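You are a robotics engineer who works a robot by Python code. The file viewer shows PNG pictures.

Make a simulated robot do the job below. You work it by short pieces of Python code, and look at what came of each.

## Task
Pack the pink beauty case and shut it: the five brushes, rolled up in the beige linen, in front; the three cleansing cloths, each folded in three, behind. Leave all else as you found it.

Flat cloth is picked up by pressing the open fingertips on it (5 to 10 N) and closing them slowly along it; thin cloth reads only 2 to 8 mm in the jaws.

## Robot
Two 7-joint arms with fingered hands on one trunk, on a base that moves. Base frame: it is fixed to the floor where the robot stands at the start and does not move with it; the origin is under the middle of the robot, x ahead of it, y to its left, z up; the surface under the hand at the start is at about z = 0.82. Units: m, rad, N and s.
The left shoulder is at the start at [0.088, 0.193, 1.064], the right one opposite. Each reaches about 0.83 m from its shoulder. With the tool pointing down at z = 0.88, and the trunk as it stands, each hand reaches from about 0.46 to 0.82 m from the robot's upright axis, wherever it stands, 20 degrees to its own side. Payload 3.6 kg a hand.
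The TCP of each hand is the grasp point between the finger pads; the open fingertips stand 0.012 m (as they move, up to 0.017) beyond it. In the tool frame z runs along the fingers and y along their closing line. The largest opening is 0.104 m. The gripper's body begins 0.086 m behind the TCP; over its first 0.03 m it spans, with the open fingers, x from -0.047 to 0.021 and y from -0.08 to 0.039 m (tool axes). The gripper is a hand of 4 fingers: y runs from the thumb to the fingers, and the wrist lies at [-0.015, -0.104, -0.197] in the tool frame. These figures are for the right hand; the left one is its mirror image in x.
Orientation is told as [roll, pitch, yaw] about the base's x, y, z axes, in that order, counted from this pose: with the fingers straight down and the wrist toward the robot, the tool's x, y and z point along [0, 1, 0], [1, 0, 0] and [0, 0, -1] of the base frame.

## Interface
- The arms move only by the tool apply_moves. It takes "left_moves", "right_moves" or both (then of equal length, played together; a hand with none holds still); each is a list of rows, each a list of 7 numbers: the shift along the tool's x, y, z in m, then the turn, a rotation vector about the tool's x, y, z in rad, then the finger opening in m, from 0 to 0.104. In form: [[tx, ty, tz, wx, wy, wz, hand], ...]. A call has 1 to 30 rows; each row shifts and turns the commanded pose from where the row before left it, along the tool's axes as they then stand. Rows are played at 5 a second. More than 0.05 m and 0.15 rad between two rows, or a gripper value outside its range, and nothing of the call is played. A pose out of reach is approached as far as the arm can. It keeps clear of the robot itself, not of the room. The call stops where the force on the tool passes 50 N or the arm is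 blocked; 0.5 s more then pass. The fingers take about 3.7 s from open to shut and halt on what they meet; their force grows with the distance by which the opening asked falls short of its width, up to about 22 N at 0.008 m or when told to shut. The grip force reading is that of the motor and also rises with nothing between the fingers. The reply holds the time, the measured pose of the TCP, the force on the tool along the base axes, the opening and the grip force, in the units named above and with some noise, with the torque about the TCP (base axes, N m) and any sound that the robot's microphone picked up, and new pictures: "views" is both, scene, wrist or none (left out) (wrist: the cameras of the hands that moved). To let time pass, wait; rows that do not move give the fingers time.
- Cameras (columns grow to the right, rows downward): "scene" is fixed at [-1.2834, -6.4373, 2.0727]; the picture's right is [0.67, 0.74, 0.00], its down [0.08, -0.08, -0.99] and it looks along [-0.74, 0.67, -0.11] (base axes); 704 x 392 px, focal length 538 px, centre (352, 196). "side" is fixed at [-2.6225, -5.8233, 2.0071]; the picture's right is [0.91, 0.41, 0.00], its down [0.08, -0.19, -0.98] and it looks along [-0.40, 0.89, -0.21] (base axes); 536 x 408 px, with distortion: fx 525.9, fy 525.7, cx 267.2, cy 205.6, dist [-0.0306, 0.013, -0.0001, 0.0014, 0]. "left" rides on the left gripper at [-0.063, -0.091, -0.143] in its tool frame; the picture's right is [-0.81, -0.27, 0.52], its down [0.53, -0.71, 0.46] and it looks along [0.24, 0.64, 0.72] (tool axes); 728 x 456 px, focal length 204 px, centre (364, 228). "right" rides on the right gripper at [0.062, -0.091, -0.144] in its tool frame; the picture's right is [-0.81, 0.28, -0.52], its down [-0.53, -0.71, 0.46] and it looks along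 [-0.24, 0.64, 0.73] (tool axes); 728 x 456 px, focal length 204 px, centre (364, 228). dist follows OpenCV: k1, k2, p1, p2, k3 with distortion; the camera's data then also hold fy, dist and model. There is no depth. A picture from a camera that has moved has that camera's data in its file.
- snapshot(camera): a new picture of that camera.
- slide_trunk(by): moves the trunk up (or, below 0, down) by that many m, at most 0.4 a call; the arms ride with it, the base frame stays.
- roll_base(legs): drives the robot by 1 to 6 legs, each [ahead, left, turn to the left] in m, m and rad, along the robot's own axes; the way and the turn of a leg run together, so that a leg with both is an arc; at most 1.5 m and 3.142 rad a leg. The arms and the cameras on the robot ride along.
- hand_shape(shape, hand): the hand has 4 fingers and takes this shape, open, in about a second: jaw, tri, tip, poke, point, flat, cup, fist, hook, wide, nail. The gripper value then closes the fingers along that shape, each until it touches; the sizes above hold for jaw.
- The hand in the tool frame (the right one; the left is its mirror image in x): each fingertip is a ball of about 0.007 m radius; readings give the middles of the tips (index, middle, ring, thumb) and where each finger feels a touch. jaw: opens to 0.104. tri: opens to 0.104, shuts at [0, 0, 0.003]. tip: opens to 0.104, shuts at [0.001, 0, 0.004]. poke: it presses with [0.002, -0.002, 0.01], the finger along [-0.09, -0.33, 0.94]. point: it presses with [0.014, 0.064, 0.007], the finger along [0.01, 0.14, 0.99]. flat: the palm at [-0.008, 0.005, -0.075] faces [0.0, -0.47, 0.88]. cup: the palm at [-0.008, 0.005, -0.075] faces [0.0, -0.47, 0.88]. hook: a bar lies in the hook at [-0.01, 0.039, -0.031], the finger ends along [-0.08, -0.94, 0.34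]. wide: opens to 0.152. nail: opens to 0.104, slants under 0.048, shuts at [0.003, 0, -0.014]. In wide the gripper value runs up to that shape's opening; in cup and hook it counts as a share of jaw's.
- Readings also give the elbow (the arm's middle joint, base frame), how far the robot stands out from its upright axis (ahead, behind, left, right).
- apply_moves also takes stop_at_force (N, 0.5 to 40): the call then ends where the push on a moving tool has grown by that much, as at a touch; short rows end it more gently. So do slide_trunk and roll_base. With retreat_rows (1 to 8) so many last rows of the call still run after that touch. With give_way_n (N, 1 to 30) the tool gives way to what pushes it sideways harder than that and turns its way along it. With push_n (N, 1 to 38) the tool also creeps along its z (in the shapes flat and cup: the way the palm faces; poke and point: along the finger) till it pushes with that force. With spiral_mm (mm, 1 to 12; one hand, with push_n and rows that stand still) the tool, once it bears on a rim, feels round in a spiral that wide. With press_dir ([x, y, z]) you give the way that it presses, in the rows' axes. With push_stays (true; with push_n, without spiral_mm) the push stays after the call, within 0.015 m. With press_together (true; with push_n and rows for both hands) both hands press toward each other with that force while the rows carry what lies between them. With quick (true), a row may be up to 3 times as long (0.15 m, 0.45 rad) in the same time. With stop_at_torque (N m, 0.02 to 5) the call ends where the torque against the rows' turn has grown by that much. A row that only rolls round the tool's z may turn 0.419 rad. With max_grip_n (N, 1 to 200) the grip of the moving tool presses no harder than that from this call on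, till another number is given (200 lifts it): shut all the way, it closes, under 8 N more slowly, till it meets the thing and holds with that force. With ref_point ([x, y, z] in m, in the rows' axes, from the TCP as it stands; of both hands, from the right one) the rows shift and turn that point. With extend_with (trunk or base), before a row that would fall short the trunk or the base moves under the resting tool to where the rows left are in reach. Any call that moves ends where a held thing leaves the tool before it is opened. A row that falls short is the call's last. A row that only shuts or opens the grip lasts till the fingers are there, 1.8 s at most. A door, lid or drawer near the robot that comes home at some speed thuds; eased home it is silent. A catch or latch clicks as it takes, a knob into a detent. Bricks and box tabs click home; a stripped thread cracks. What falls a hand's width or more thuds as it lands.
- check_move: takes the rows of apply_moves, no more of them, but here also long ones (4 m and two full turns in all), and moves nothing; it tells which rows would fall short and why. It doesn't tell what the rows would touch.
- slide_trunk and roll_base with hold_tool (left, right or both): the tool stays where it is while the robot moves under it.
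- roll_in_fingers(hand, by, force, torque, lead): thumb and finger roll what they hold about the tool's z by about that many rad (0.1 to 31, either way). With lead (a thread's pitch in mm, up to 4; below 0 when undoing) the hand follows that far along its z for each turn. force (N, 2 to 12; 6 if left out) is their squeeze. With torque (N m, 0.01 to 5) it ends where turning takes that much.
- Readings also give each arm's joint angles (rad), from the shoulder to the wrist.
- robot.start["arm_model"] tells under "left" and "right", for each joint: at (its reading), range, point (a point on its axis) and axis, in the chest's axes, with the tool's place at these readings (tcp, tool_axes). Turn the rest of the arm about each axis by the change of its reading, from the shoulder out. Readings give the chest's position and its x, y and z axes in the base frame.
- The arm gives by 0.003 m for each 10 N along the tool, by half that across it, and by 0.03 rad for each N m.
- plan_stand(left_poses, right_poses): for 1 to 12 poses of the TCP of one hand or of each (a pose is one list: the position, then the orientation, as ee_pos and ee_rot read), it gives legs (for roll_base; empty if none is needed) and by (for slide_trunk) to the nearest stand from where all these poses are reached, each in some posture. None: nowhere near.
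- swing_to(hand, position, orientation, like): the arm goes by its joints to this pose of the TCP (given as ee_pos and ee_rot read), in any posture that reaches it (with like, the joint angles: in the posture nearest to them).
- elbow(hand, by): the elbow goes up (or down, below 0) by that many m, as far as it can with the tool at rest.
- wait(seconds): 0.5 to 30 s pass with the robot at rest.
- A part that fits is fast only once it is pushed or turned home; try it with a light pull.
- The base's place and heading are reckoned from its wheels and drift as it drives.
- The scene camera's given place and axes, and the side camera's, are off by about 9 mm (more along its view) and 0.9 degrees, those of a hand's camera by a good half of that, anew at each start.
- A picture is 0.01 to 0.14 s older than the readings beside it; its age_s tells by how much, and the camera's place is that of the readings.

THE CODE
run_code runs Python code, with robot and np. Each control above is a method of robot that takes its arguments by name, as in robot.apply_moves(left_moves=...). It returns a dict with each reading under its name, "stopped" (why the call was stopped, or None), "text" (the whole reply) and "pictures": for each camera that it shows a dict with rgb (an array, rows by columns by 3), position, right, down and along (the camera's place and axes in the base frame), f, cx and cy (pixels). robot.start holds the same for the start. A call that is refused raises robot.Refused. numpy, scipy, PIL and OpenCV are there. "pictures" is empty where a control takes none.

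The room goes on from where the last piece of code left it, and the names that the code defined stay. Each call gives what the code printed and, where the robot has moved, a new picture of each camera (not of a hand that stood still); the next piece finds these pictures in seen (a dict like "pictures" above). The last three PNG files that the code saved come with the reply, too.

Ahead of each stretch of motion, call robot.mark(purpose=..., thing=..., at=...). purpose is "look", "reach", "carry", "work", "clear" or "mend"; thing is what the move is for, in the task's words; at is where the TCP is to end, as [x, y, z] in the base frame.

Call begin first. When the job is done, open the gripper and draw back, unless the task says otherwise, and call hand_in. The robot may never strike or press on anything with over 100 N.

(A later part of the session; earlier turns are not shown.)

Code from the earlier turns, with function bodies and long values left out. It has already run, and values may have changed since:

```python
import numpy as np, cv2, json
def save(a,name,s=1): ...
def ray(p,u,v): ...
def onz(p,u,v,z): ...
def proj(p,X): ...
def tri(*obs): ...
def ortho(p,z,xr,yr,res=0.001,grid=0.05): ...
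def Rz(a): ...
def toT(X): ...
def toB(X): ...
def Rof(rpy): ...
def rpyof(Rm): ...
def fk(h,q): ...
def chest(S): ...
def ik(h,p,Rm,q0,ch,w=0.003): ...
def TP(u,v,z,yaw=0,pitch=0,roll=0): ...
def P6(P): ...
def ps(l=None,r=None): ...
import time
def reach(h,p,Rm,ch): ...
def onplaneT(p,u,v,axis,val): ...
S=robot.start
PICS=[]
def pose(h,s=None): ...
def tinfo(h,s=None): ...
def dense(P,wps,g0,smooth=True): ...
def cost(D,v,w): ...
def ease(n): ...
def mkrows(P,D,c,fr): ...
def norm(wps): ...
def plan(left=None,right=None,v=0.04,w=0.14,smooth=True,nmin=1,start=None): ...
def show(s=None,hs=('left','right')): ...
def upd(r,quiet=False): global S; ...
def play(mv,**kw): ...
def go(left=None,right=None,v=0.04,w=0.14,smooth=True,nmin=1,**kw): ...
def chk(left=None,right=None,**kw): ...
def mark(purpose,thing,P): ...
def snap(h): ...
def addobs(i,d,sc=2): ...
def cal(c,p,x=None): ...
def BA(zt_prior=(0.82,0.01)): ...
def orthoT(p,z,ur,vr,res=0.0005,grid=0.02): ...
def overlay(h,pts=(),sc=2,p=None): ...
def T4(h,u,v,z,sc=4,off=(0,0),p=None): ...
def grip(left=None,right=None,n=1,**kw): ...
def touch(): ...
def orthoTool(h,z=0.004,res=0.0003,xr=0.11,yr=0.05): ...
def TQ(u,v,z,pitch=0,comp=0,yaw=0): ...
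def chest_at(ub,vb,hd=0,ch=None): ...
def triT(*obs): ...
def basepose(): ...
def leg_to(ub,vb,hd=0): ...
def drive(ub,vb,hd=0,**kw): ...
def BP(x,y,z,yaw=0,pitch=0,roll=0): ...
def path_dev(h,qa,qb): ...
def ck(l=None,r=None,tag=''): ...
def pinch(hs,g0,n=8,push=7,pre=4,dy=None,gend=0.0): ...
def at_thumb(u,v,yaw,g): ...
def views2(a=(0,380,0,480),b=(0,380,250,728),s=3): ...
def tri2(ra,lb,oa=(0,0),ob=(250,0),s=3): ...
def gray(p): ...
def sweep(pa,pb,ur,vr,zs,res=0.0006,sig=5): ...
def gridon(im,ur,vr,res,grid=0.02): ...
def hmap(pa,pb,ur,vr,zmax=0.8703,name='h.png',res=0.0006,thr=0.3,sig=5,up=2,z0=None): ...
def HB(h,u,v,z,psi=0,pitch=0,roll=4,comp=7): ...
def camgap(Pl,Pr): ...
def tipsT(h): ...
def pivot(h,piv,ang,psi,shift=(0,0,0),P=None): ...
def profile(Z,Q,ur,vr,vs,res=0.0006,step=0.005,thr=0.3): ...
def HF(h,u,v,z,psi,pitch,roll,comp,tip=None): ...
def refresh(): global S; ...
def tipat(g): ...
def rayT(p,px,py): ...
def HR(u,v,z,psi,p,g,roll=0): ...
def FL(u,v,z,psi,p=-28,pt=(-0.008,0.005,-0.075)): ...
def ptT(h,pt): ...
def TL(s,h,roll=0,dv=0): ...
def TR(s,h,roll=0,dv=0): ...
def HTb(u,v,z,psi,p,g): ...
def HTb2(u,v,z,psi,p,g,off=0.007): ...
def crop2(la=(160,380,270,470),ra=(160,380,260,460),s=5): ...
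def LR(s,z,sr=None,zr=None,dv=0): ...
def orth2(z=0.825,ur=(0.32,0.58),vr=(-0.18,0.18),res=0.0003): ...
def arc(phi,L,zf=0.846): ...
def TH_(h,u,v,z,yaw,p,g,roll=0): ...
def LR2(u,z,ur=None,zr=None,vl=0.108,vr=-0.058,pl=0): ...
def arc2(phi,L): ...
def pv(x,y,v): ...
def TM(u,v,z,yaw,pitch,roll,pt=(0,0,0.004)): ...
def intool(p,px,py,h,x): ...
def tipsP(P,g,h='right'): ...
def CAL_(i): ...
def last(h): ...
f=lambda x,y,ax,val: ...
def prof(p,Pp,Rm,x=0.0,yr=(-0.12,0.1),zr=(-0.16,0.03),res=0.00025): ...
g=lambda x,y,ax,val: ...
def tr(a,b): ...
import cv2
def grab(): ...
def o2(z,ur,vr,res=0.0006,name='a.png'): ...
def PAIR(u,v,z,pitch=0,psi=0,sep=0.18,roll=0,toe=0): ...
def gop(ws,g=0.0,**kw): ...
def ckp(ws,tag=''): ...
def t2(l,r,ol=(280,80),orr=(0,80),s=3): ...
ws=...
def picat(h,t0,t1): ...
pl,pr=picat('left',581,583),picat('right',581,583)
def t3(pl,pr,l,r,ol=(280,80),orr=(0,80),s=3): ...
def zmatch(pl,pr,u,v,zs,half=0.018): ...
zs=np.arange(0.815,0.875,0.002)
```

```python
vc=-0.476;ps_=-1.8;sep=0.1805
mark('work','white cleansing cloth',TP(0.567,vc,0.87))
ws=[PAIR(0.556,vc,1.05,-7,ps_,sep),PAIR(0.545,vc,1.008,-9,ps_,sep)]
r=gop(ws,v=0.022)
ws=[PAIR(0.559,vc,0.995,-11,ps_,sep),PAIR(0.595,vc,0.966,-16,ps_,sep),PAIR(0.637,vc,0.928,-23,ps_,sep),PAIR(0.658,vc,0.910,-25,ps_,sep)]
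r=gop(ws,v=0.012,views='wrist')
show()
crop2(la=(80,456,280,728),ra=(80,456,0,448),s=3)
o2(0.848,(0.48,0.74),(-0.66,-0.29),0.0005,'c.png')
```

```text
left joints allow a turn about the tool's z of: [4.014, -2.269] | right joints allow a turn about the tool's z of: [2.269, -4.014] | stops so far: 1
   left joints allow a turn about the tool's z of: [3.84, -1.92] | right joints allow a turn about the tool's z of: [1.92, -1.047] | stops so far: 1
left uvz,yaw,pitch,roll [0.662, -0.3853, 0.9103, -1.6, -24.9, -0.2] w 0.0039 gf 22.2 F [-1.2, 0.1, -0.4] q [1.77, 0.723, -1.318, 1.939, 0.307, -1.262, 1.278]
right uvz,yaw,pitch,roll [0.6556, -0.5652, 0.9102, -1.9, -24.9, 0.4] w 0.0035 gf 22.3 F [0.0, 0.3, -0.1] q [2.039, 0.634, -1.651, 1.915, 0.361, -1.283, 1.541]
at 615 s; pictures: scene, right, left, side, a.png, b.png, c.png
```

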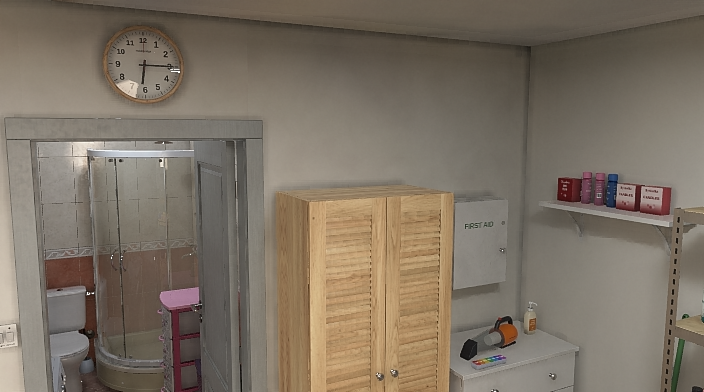

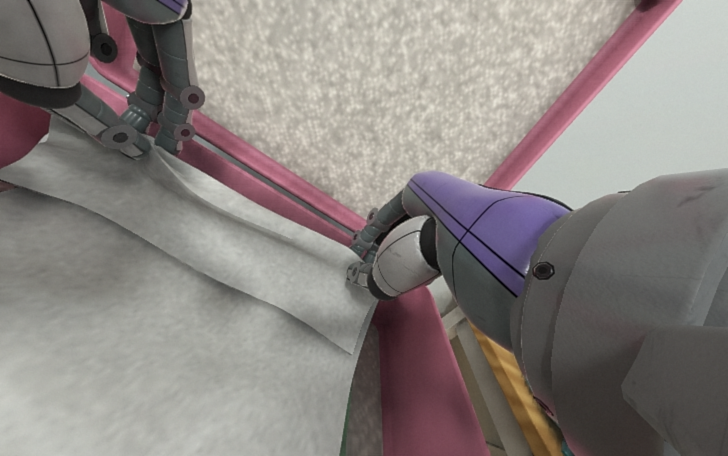

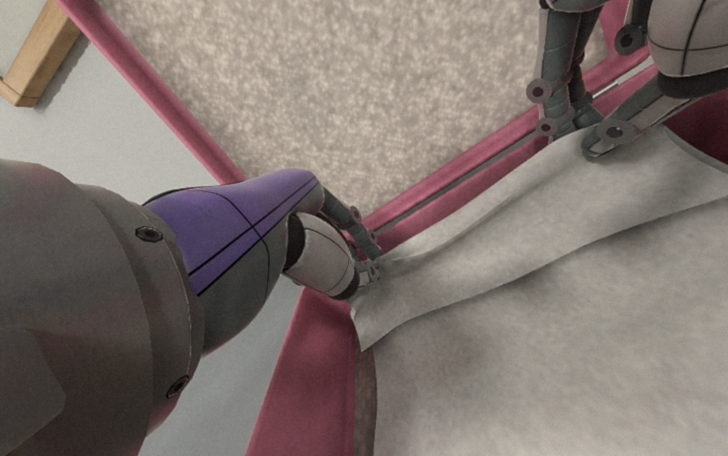

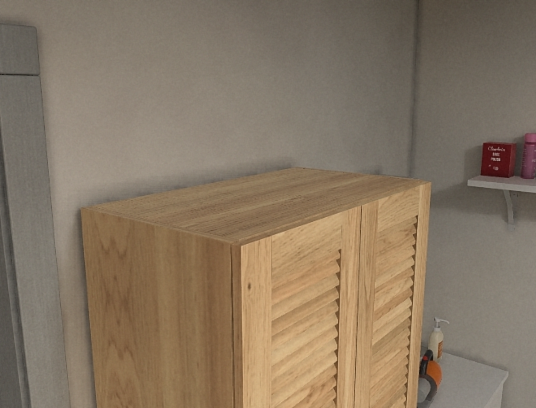

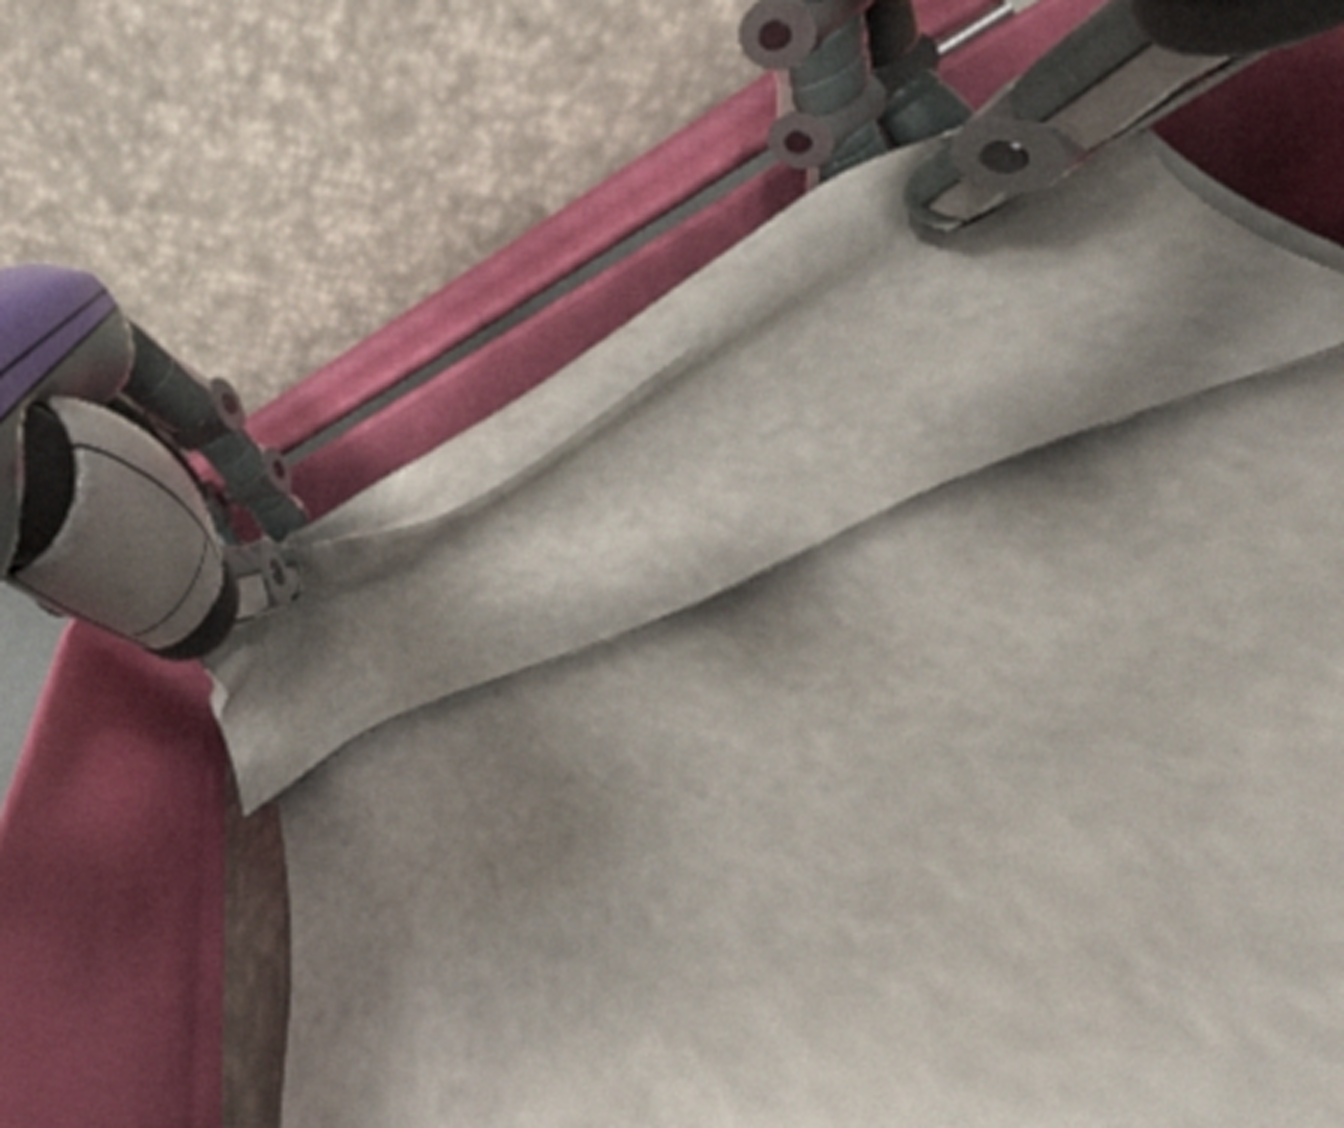

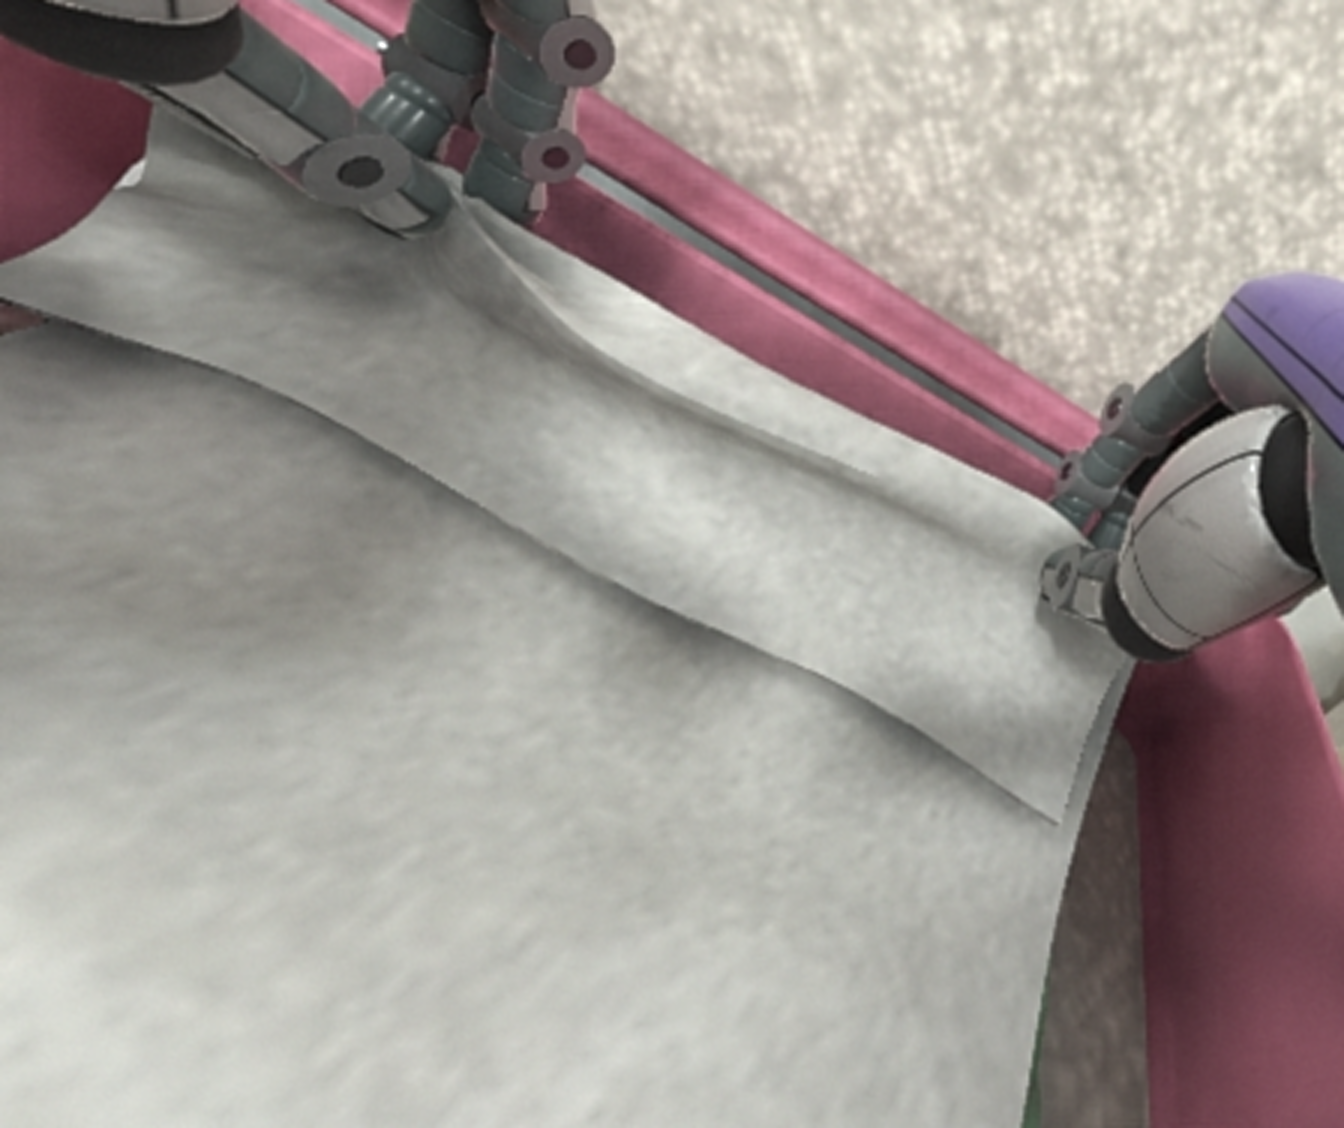

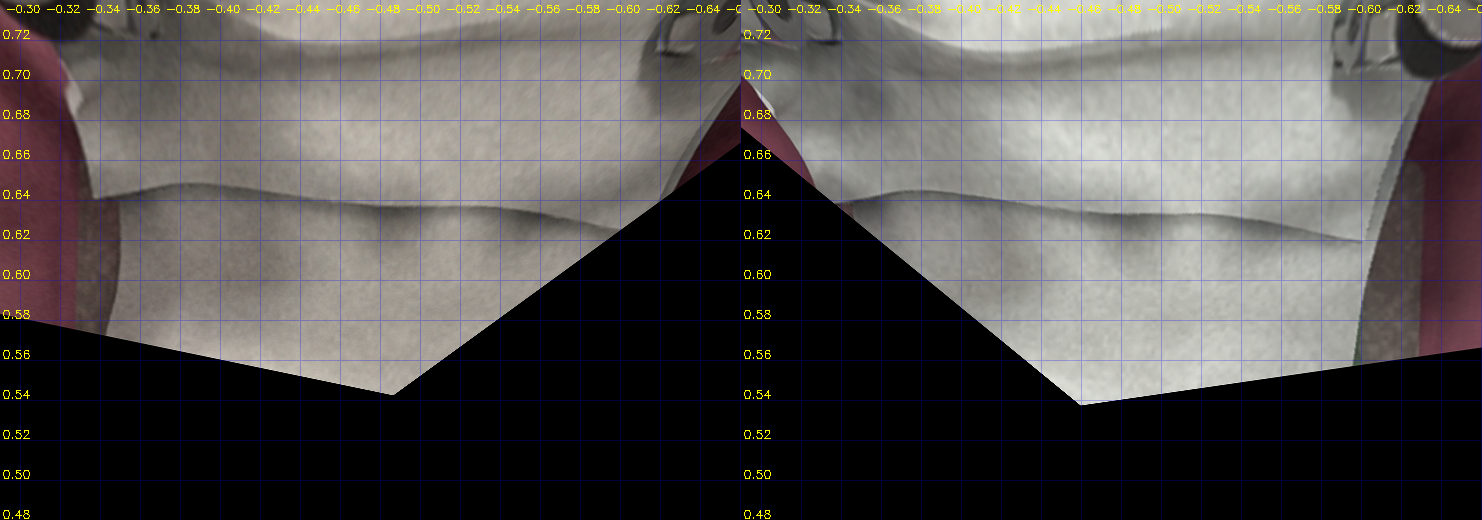

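```python
ws=[PAIR(0.642,vc,0.921,-25,ps_,sep),PAIR(0.615,vc,0.919,-23,ps_,sep),PAIR(0.594,vc,0.909,-20,ps_,sep)]
r=gop(ws,v=0.01,views='wrist')
show()
crop2(la=(80,456,280,728),ra=(80,456,0,448),s=3)
o2(0.848,(0.48,0.74),(-0.66,-0.29),0.0005,'c.png')
```

```text
left joints allow a turn about the tool's z of: [4.189, -1.571] | right joints allow a turn about the tool's z of: [1.571, -1.047] | stops so far: 1
left uvz,yaw,pitch,roll [0.5964, -0.3849, 0.9086, -1.7, -20.4, -0.1] w 0.0039 gf 22.2 F [-0.9, -0.0, 0.3] q [1.758, 0.789, -1.312, 2.162, 0.377, -1.429, 1.321]
right uvz,yaw,pitch,roll [0.5915, -0.5662, 0.9089, -1.6, -20.2, -0.1] w 0.0035 gf 21.9 F [0.5, 0.3, 0.0] q [2.047, 0.693, -1.644, 2.131, 0.443, -1.435, 1.567]
at 617 s; pictures: scene, right, left, side, a.png, b.png, c.png
```

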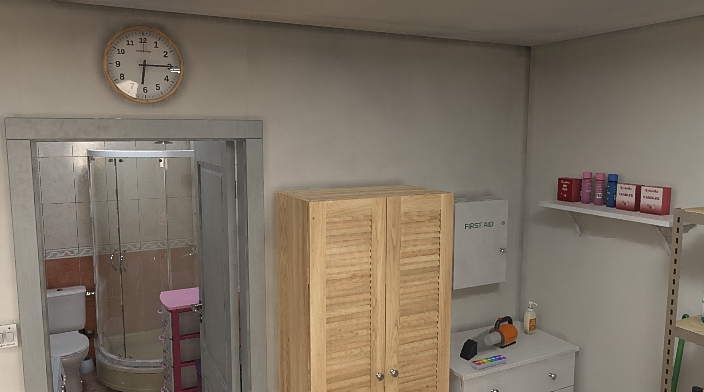

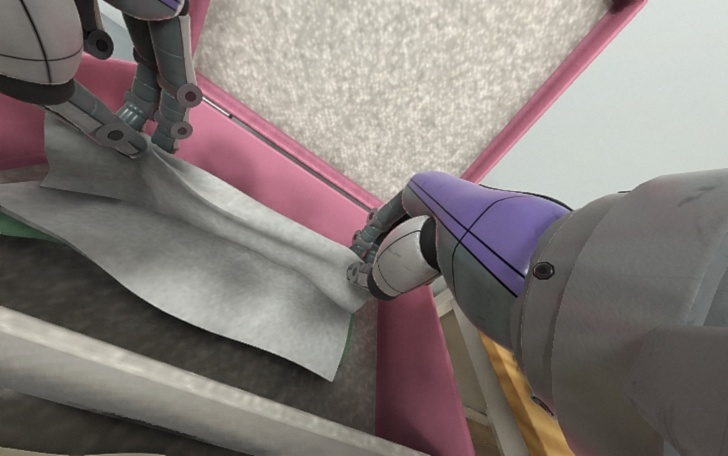

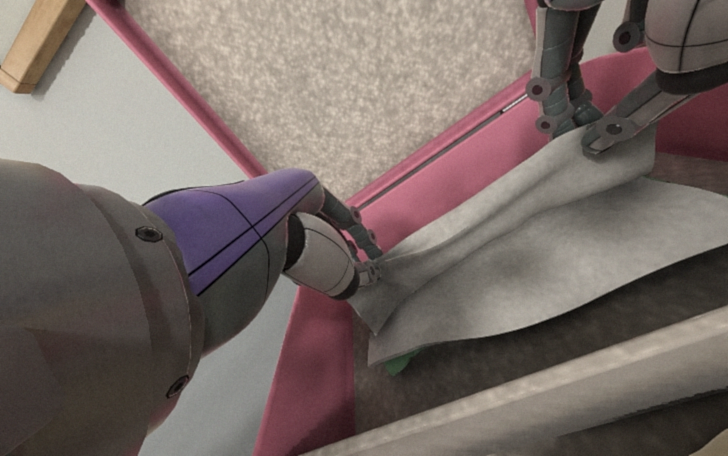

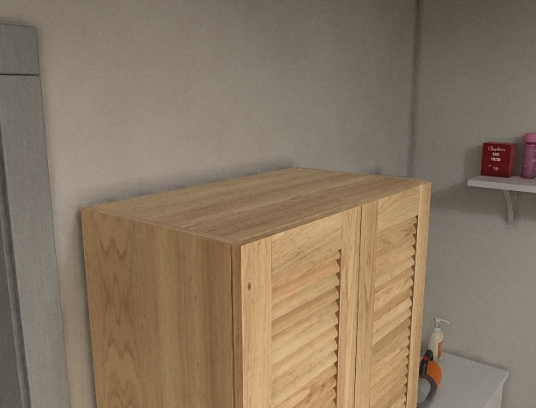

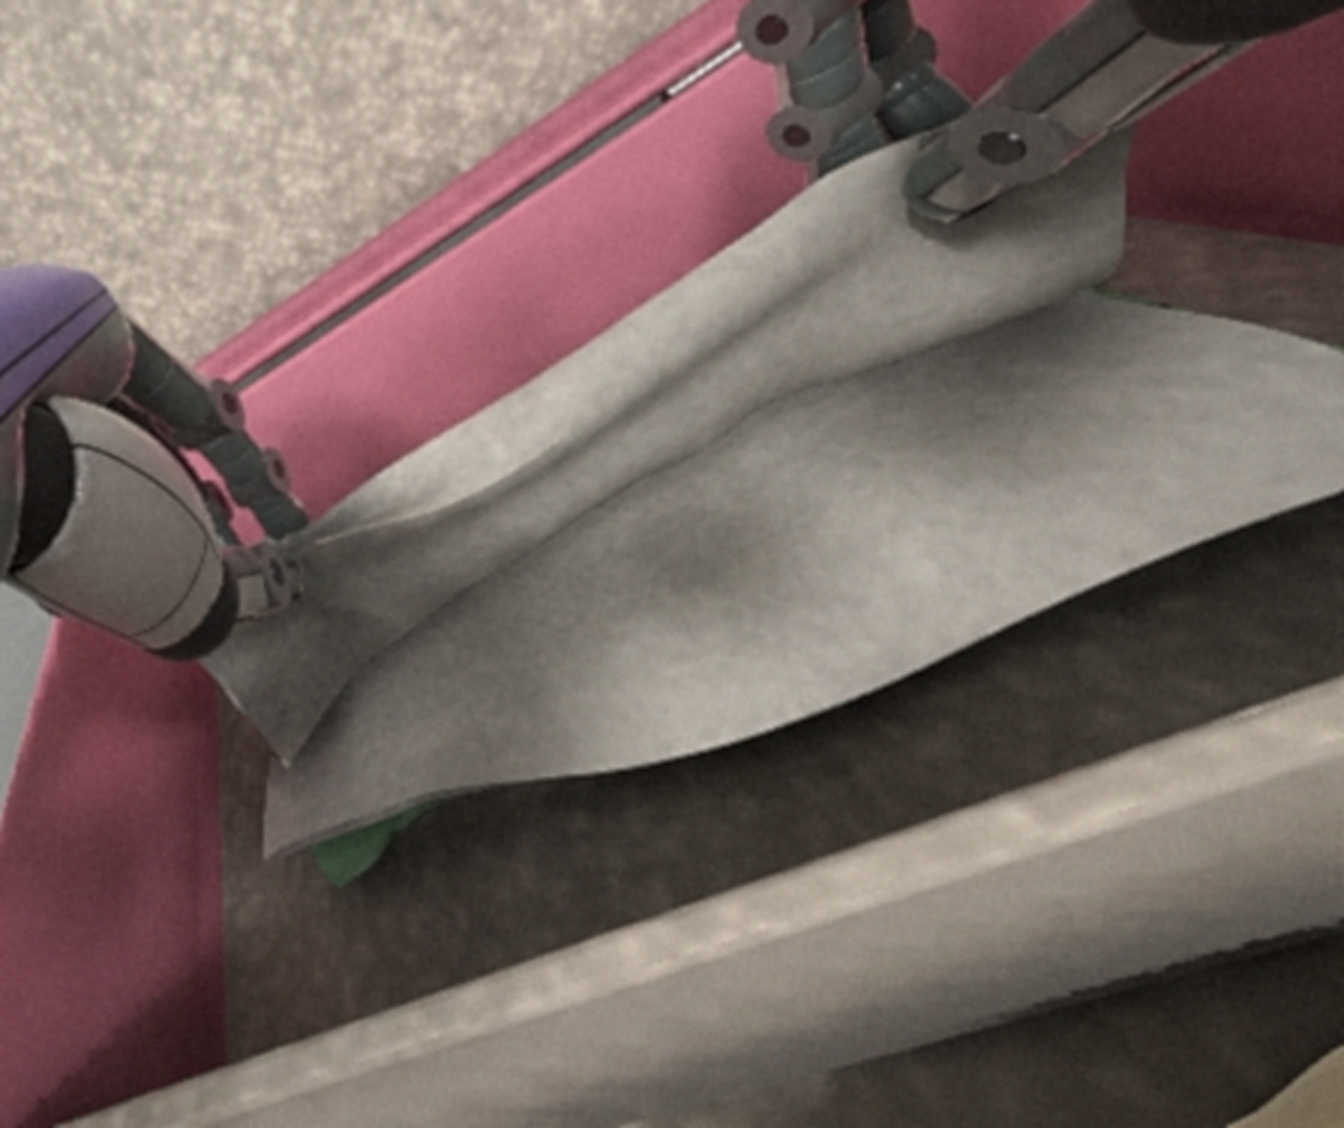

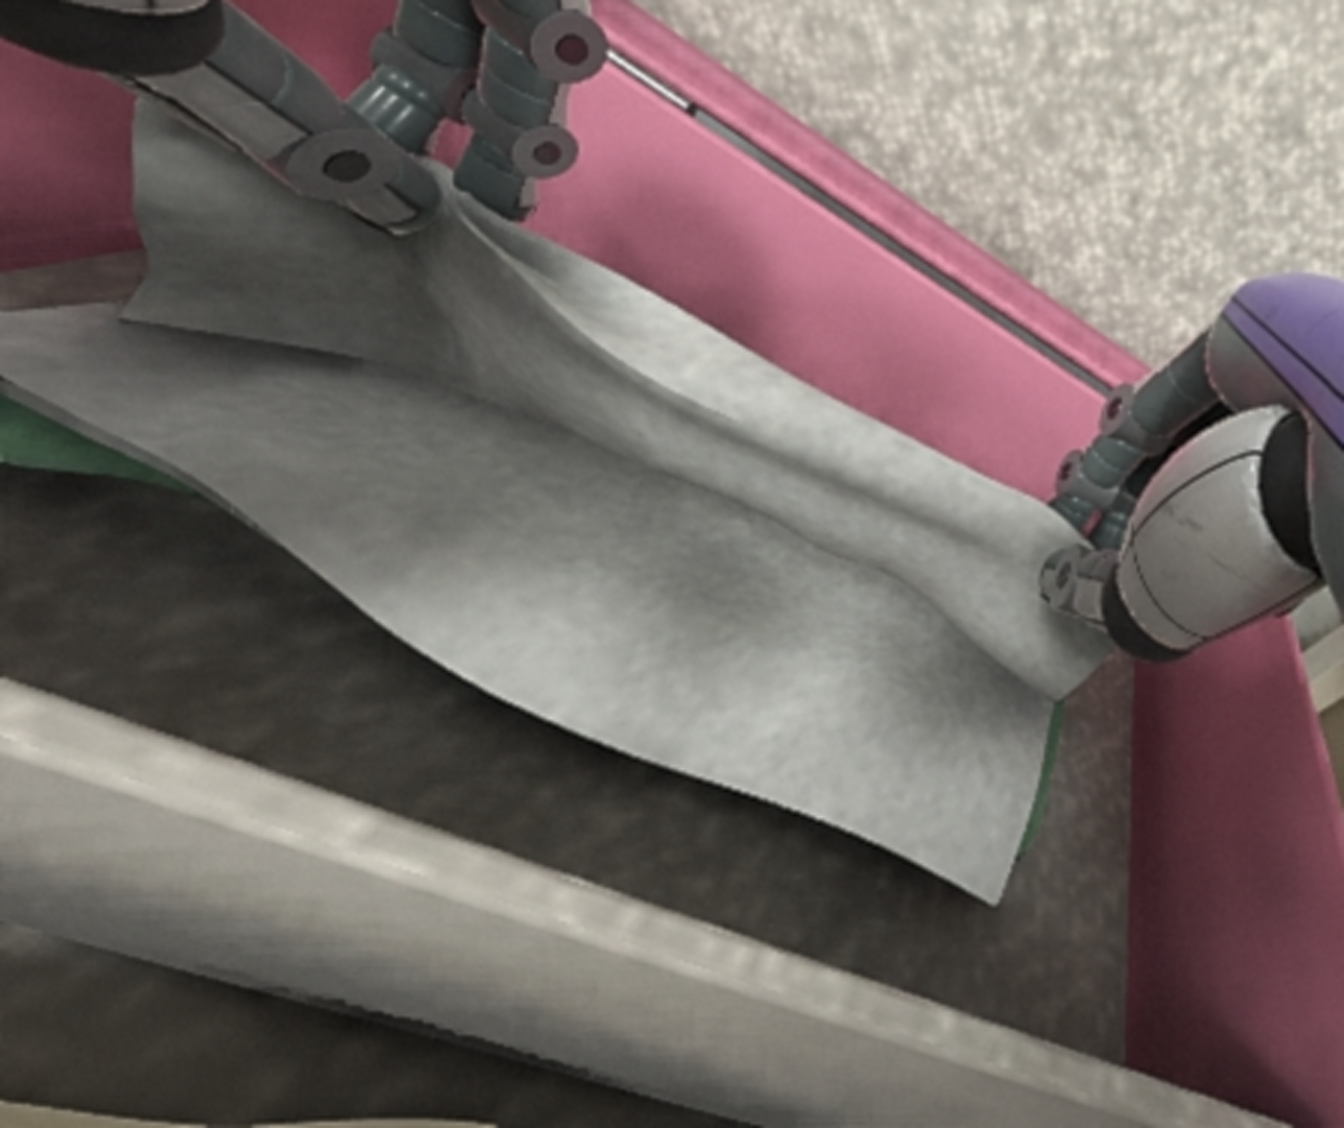

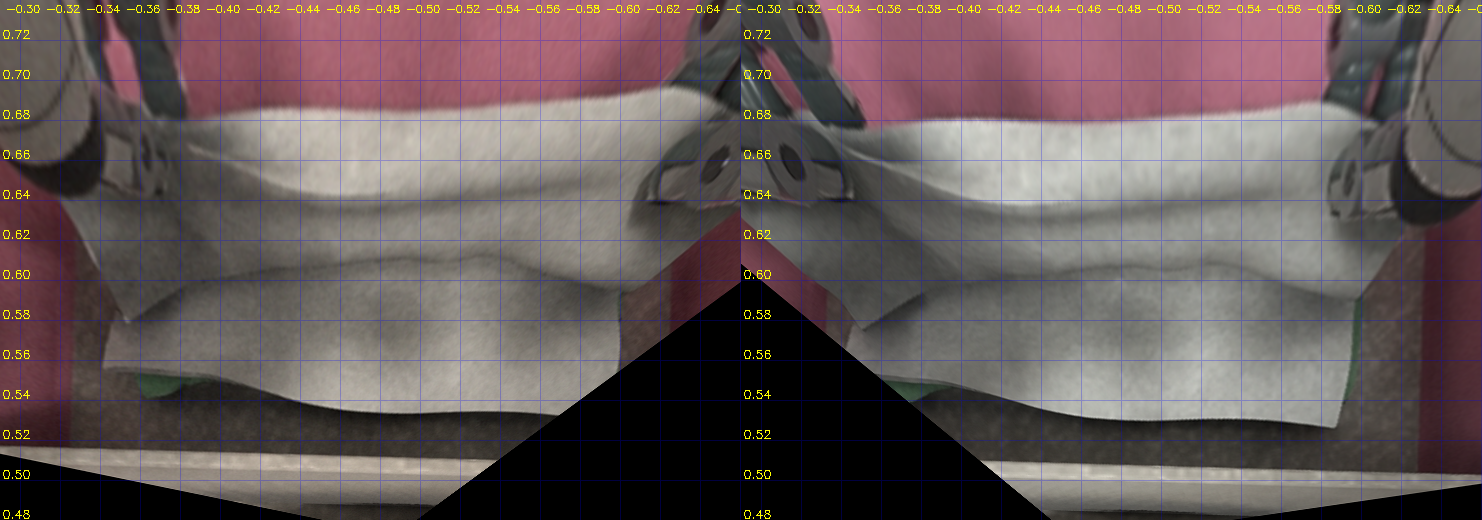

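```python
mark('mend','white cleansing cloth',TP(0.664,vc,0.903))
ws=[PAIR(0.63,vc,0.936,-23,ps_,sep),PAIR(0.664,vc,0.946,-27,ps_,sep),PAIR(0.667,vc,0.925,-28,ps_,sep),PAIR(0.665,vc,0.903,-28,ps_,sep)]
r=gop(ws,v=0.012,views='wrist')
show()
crop2(la=(80,456,280,728),ra=(80,456,0,448),s=3)
o2(0.848,(0.48,0.74),(-0.66,-0.29),0.0005,'c.png')
```

```text
left joints allow a turn about the tool's z of: [1.047, -1.92] | right joints allow a turn about the tool's z of: [1.92, -1.222] | stops so far: 1
left uvz,yaw,pitch,roll [0.6683, -0.3868, 0.9031, -2.1, -27.9, 0.4] w 0.0039 gf 22.0 F [-1.0, 0.2, 0.0] q [1.735, 0.714, -1.323, 1.927, 0.211, -1.234, 1.3]
right uvz,yaw,pitch,roll [0.6623, -0.5665, 0.9027, -2.0, -28.1, -0.2] w 0.0035 gf 22.2 F [0.3, 0.3, 0.2] q [2.014, 0.625, -1.676, 1.902, 0.265, -1.279, 1.58]
at 620 s; pictures: scene, right, left, side, a.png, b.png, c.png
```

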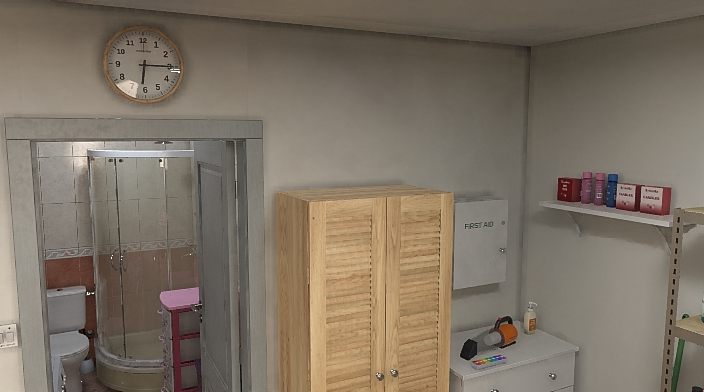

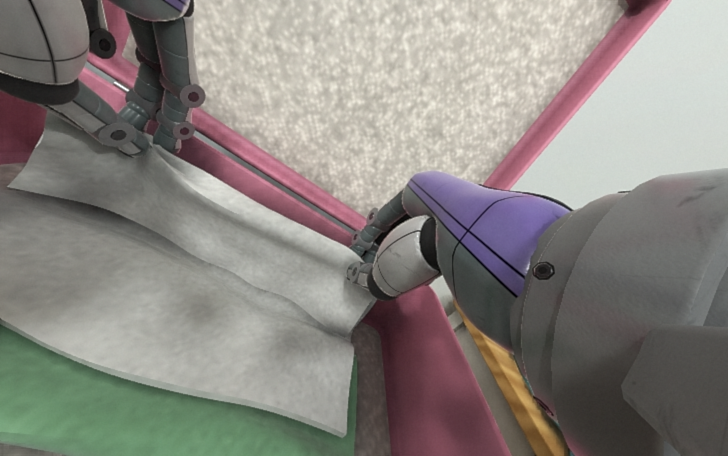

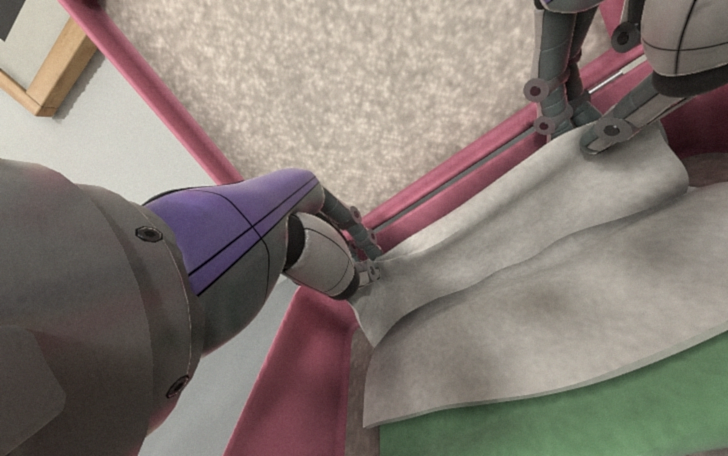

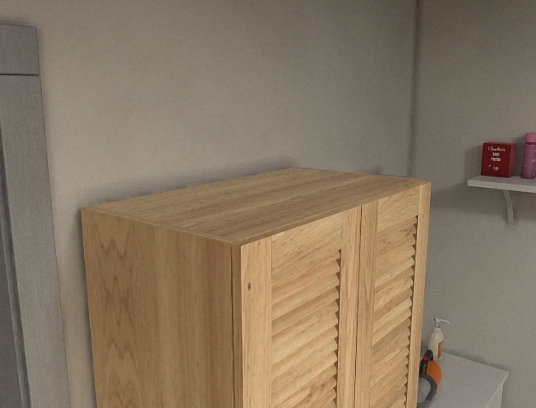

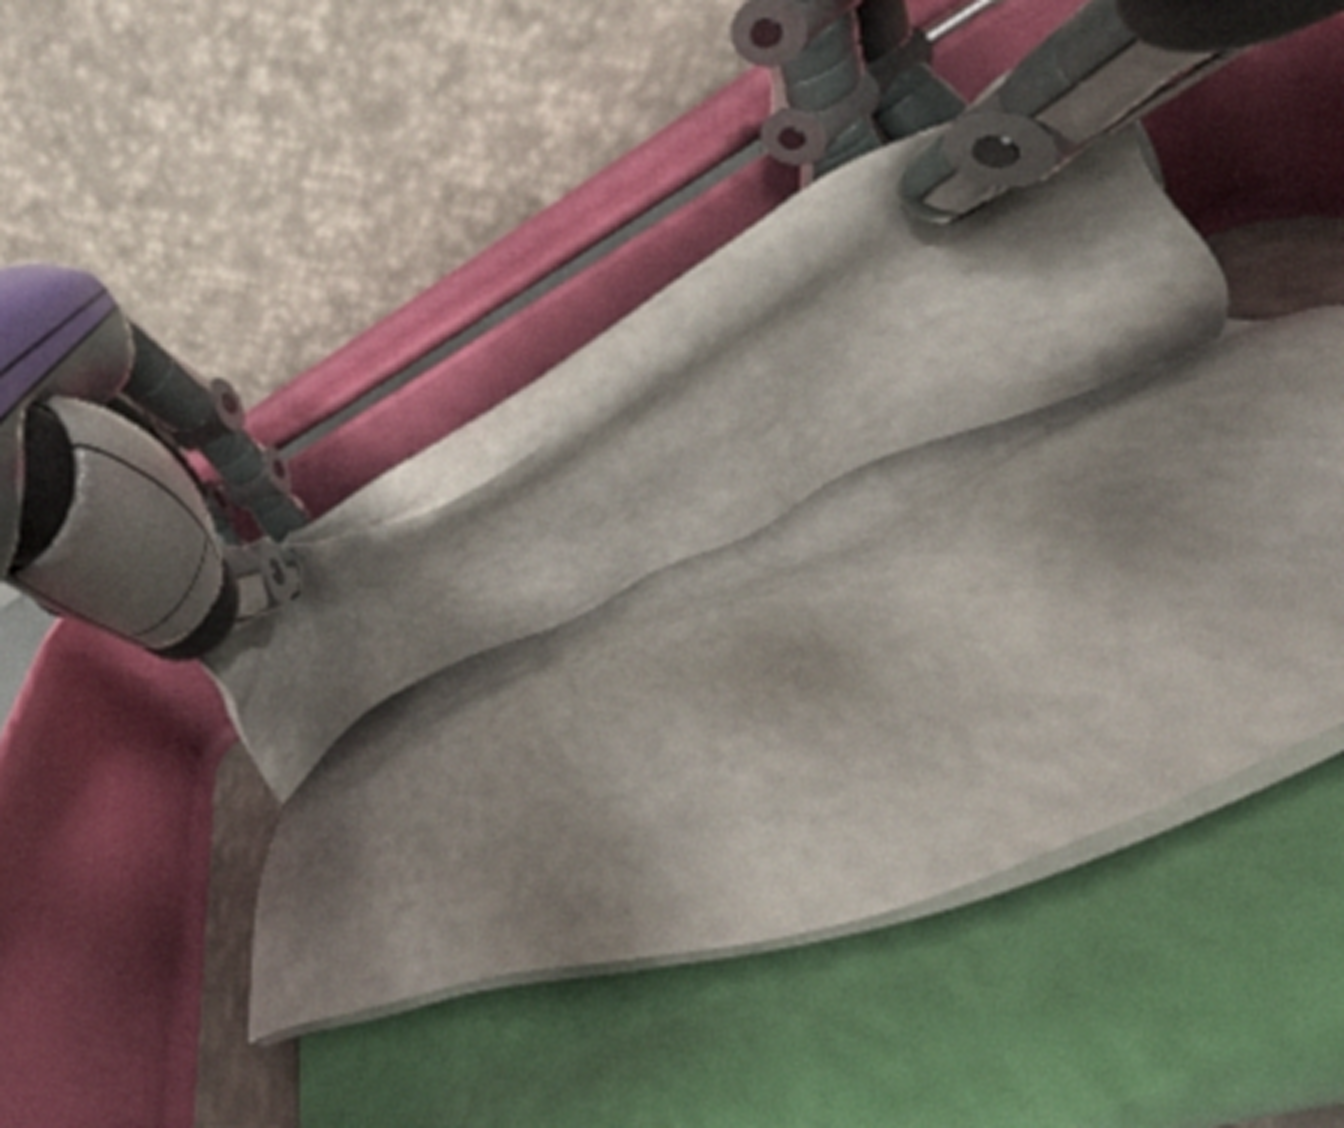

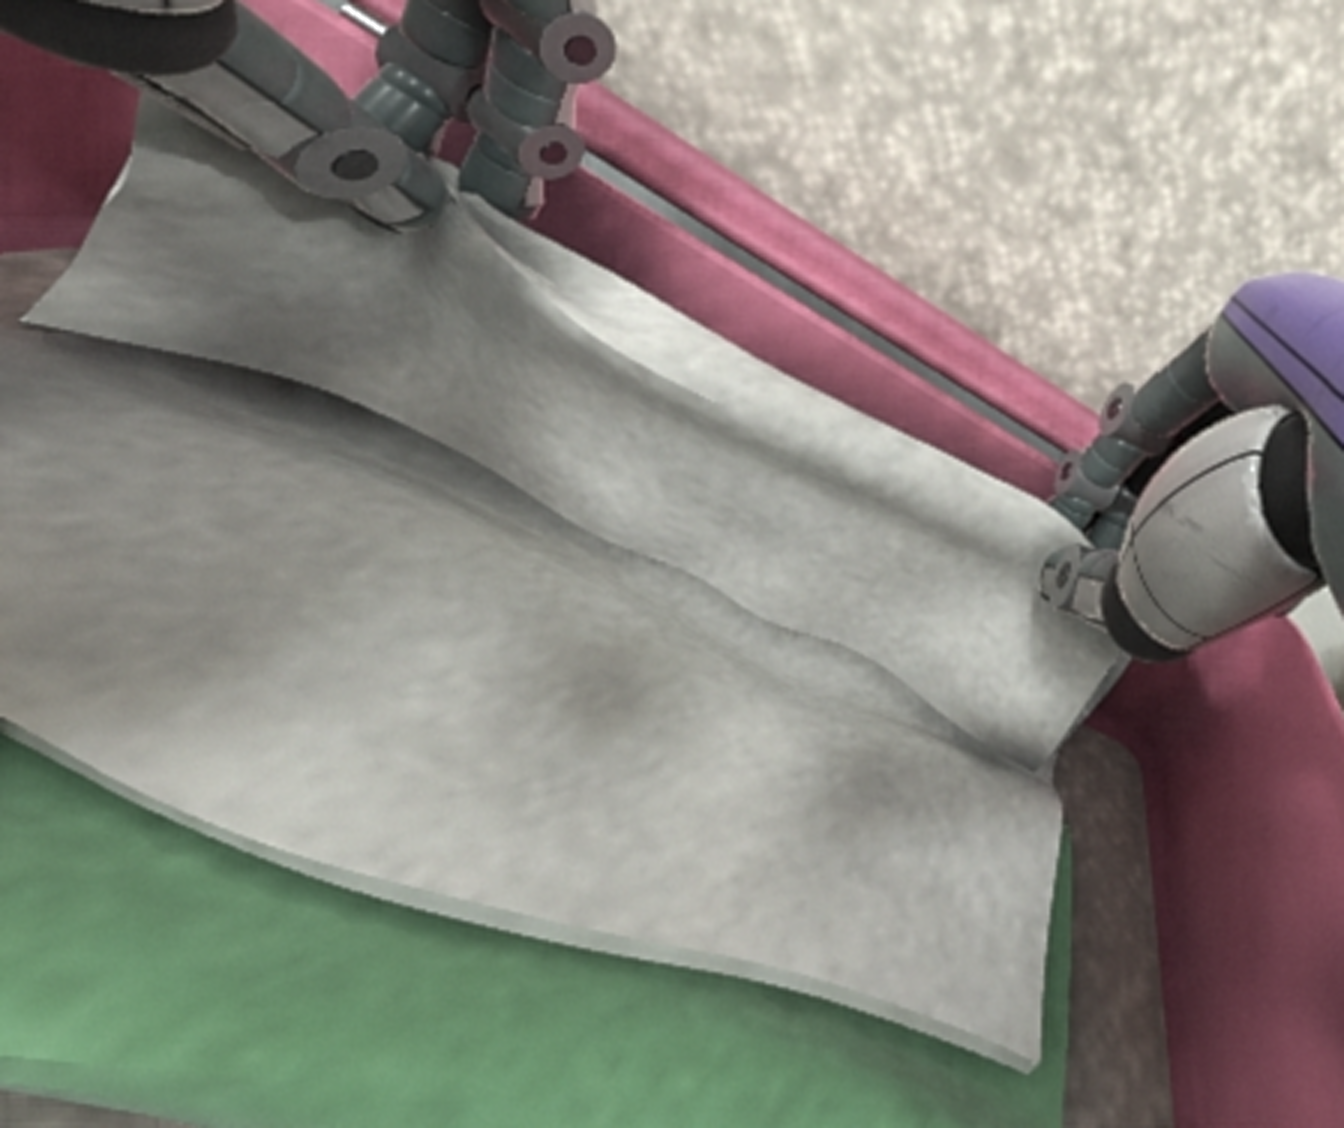

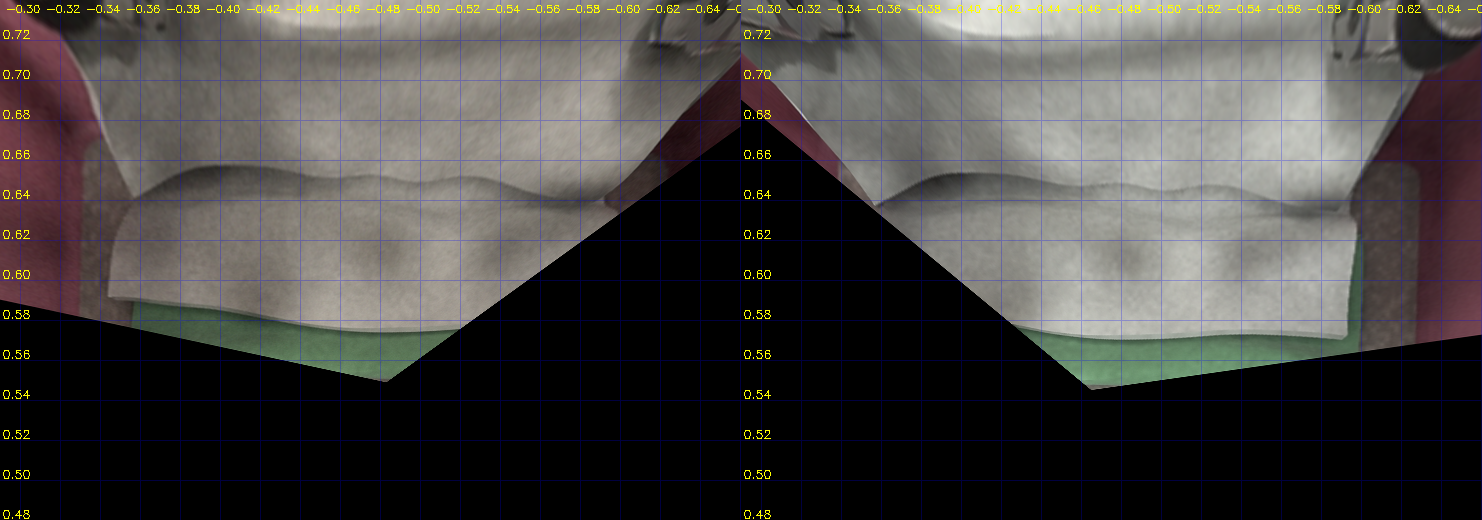

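```python
mark('work','white cleansing cloth',TP(0.579,vc,0.87))
ws=[PAIR(0.645,vc,0.900,-28,-2.5,sep),PAIR(0.62,vc,0.898,-26,-2.5,sep),PAIR(0.603,vc,0.893,-24,-2.5,sep)]
r=gop(ws,v=0.01,views='wrist')
show()
crop2(la=(80,456,280,728),ra=(80,456,0,448),s=3)
o2(0.848,(0.48,0.74),(-0.66,-0.29),0.0005,'c.png')
```

```text
left joints allow a turn about the tool's z of: [4.189, -0.873] | right joints allow a turn about the tool's z of: [1.571, -1.222] | stops so far: 1
left uvz,yaw,pitch,roll [0.6063, -0.3859, 0.8927, -2.3, -24.0, -0.1] w 0.0039 gf 22.2 F [-0.8, 0.1, -0.3] q [1.698, 0.789, -1.332, 2.142, 0.248, -1.365, 1.342]
right uvz,yaw,pitch,roll [0.5993, -0.5662, 0.8929, -2.4, -24.1, 0.1] w 0.0035 gf 22.0 F [0.6, 0.2, 0.1] q [1.998, 0.681, -1.681, 2.117, 0.302, -1.433, 1.623]
at 622 s; pictures: scene, right, left, side, a.png, b.png, c.png
```

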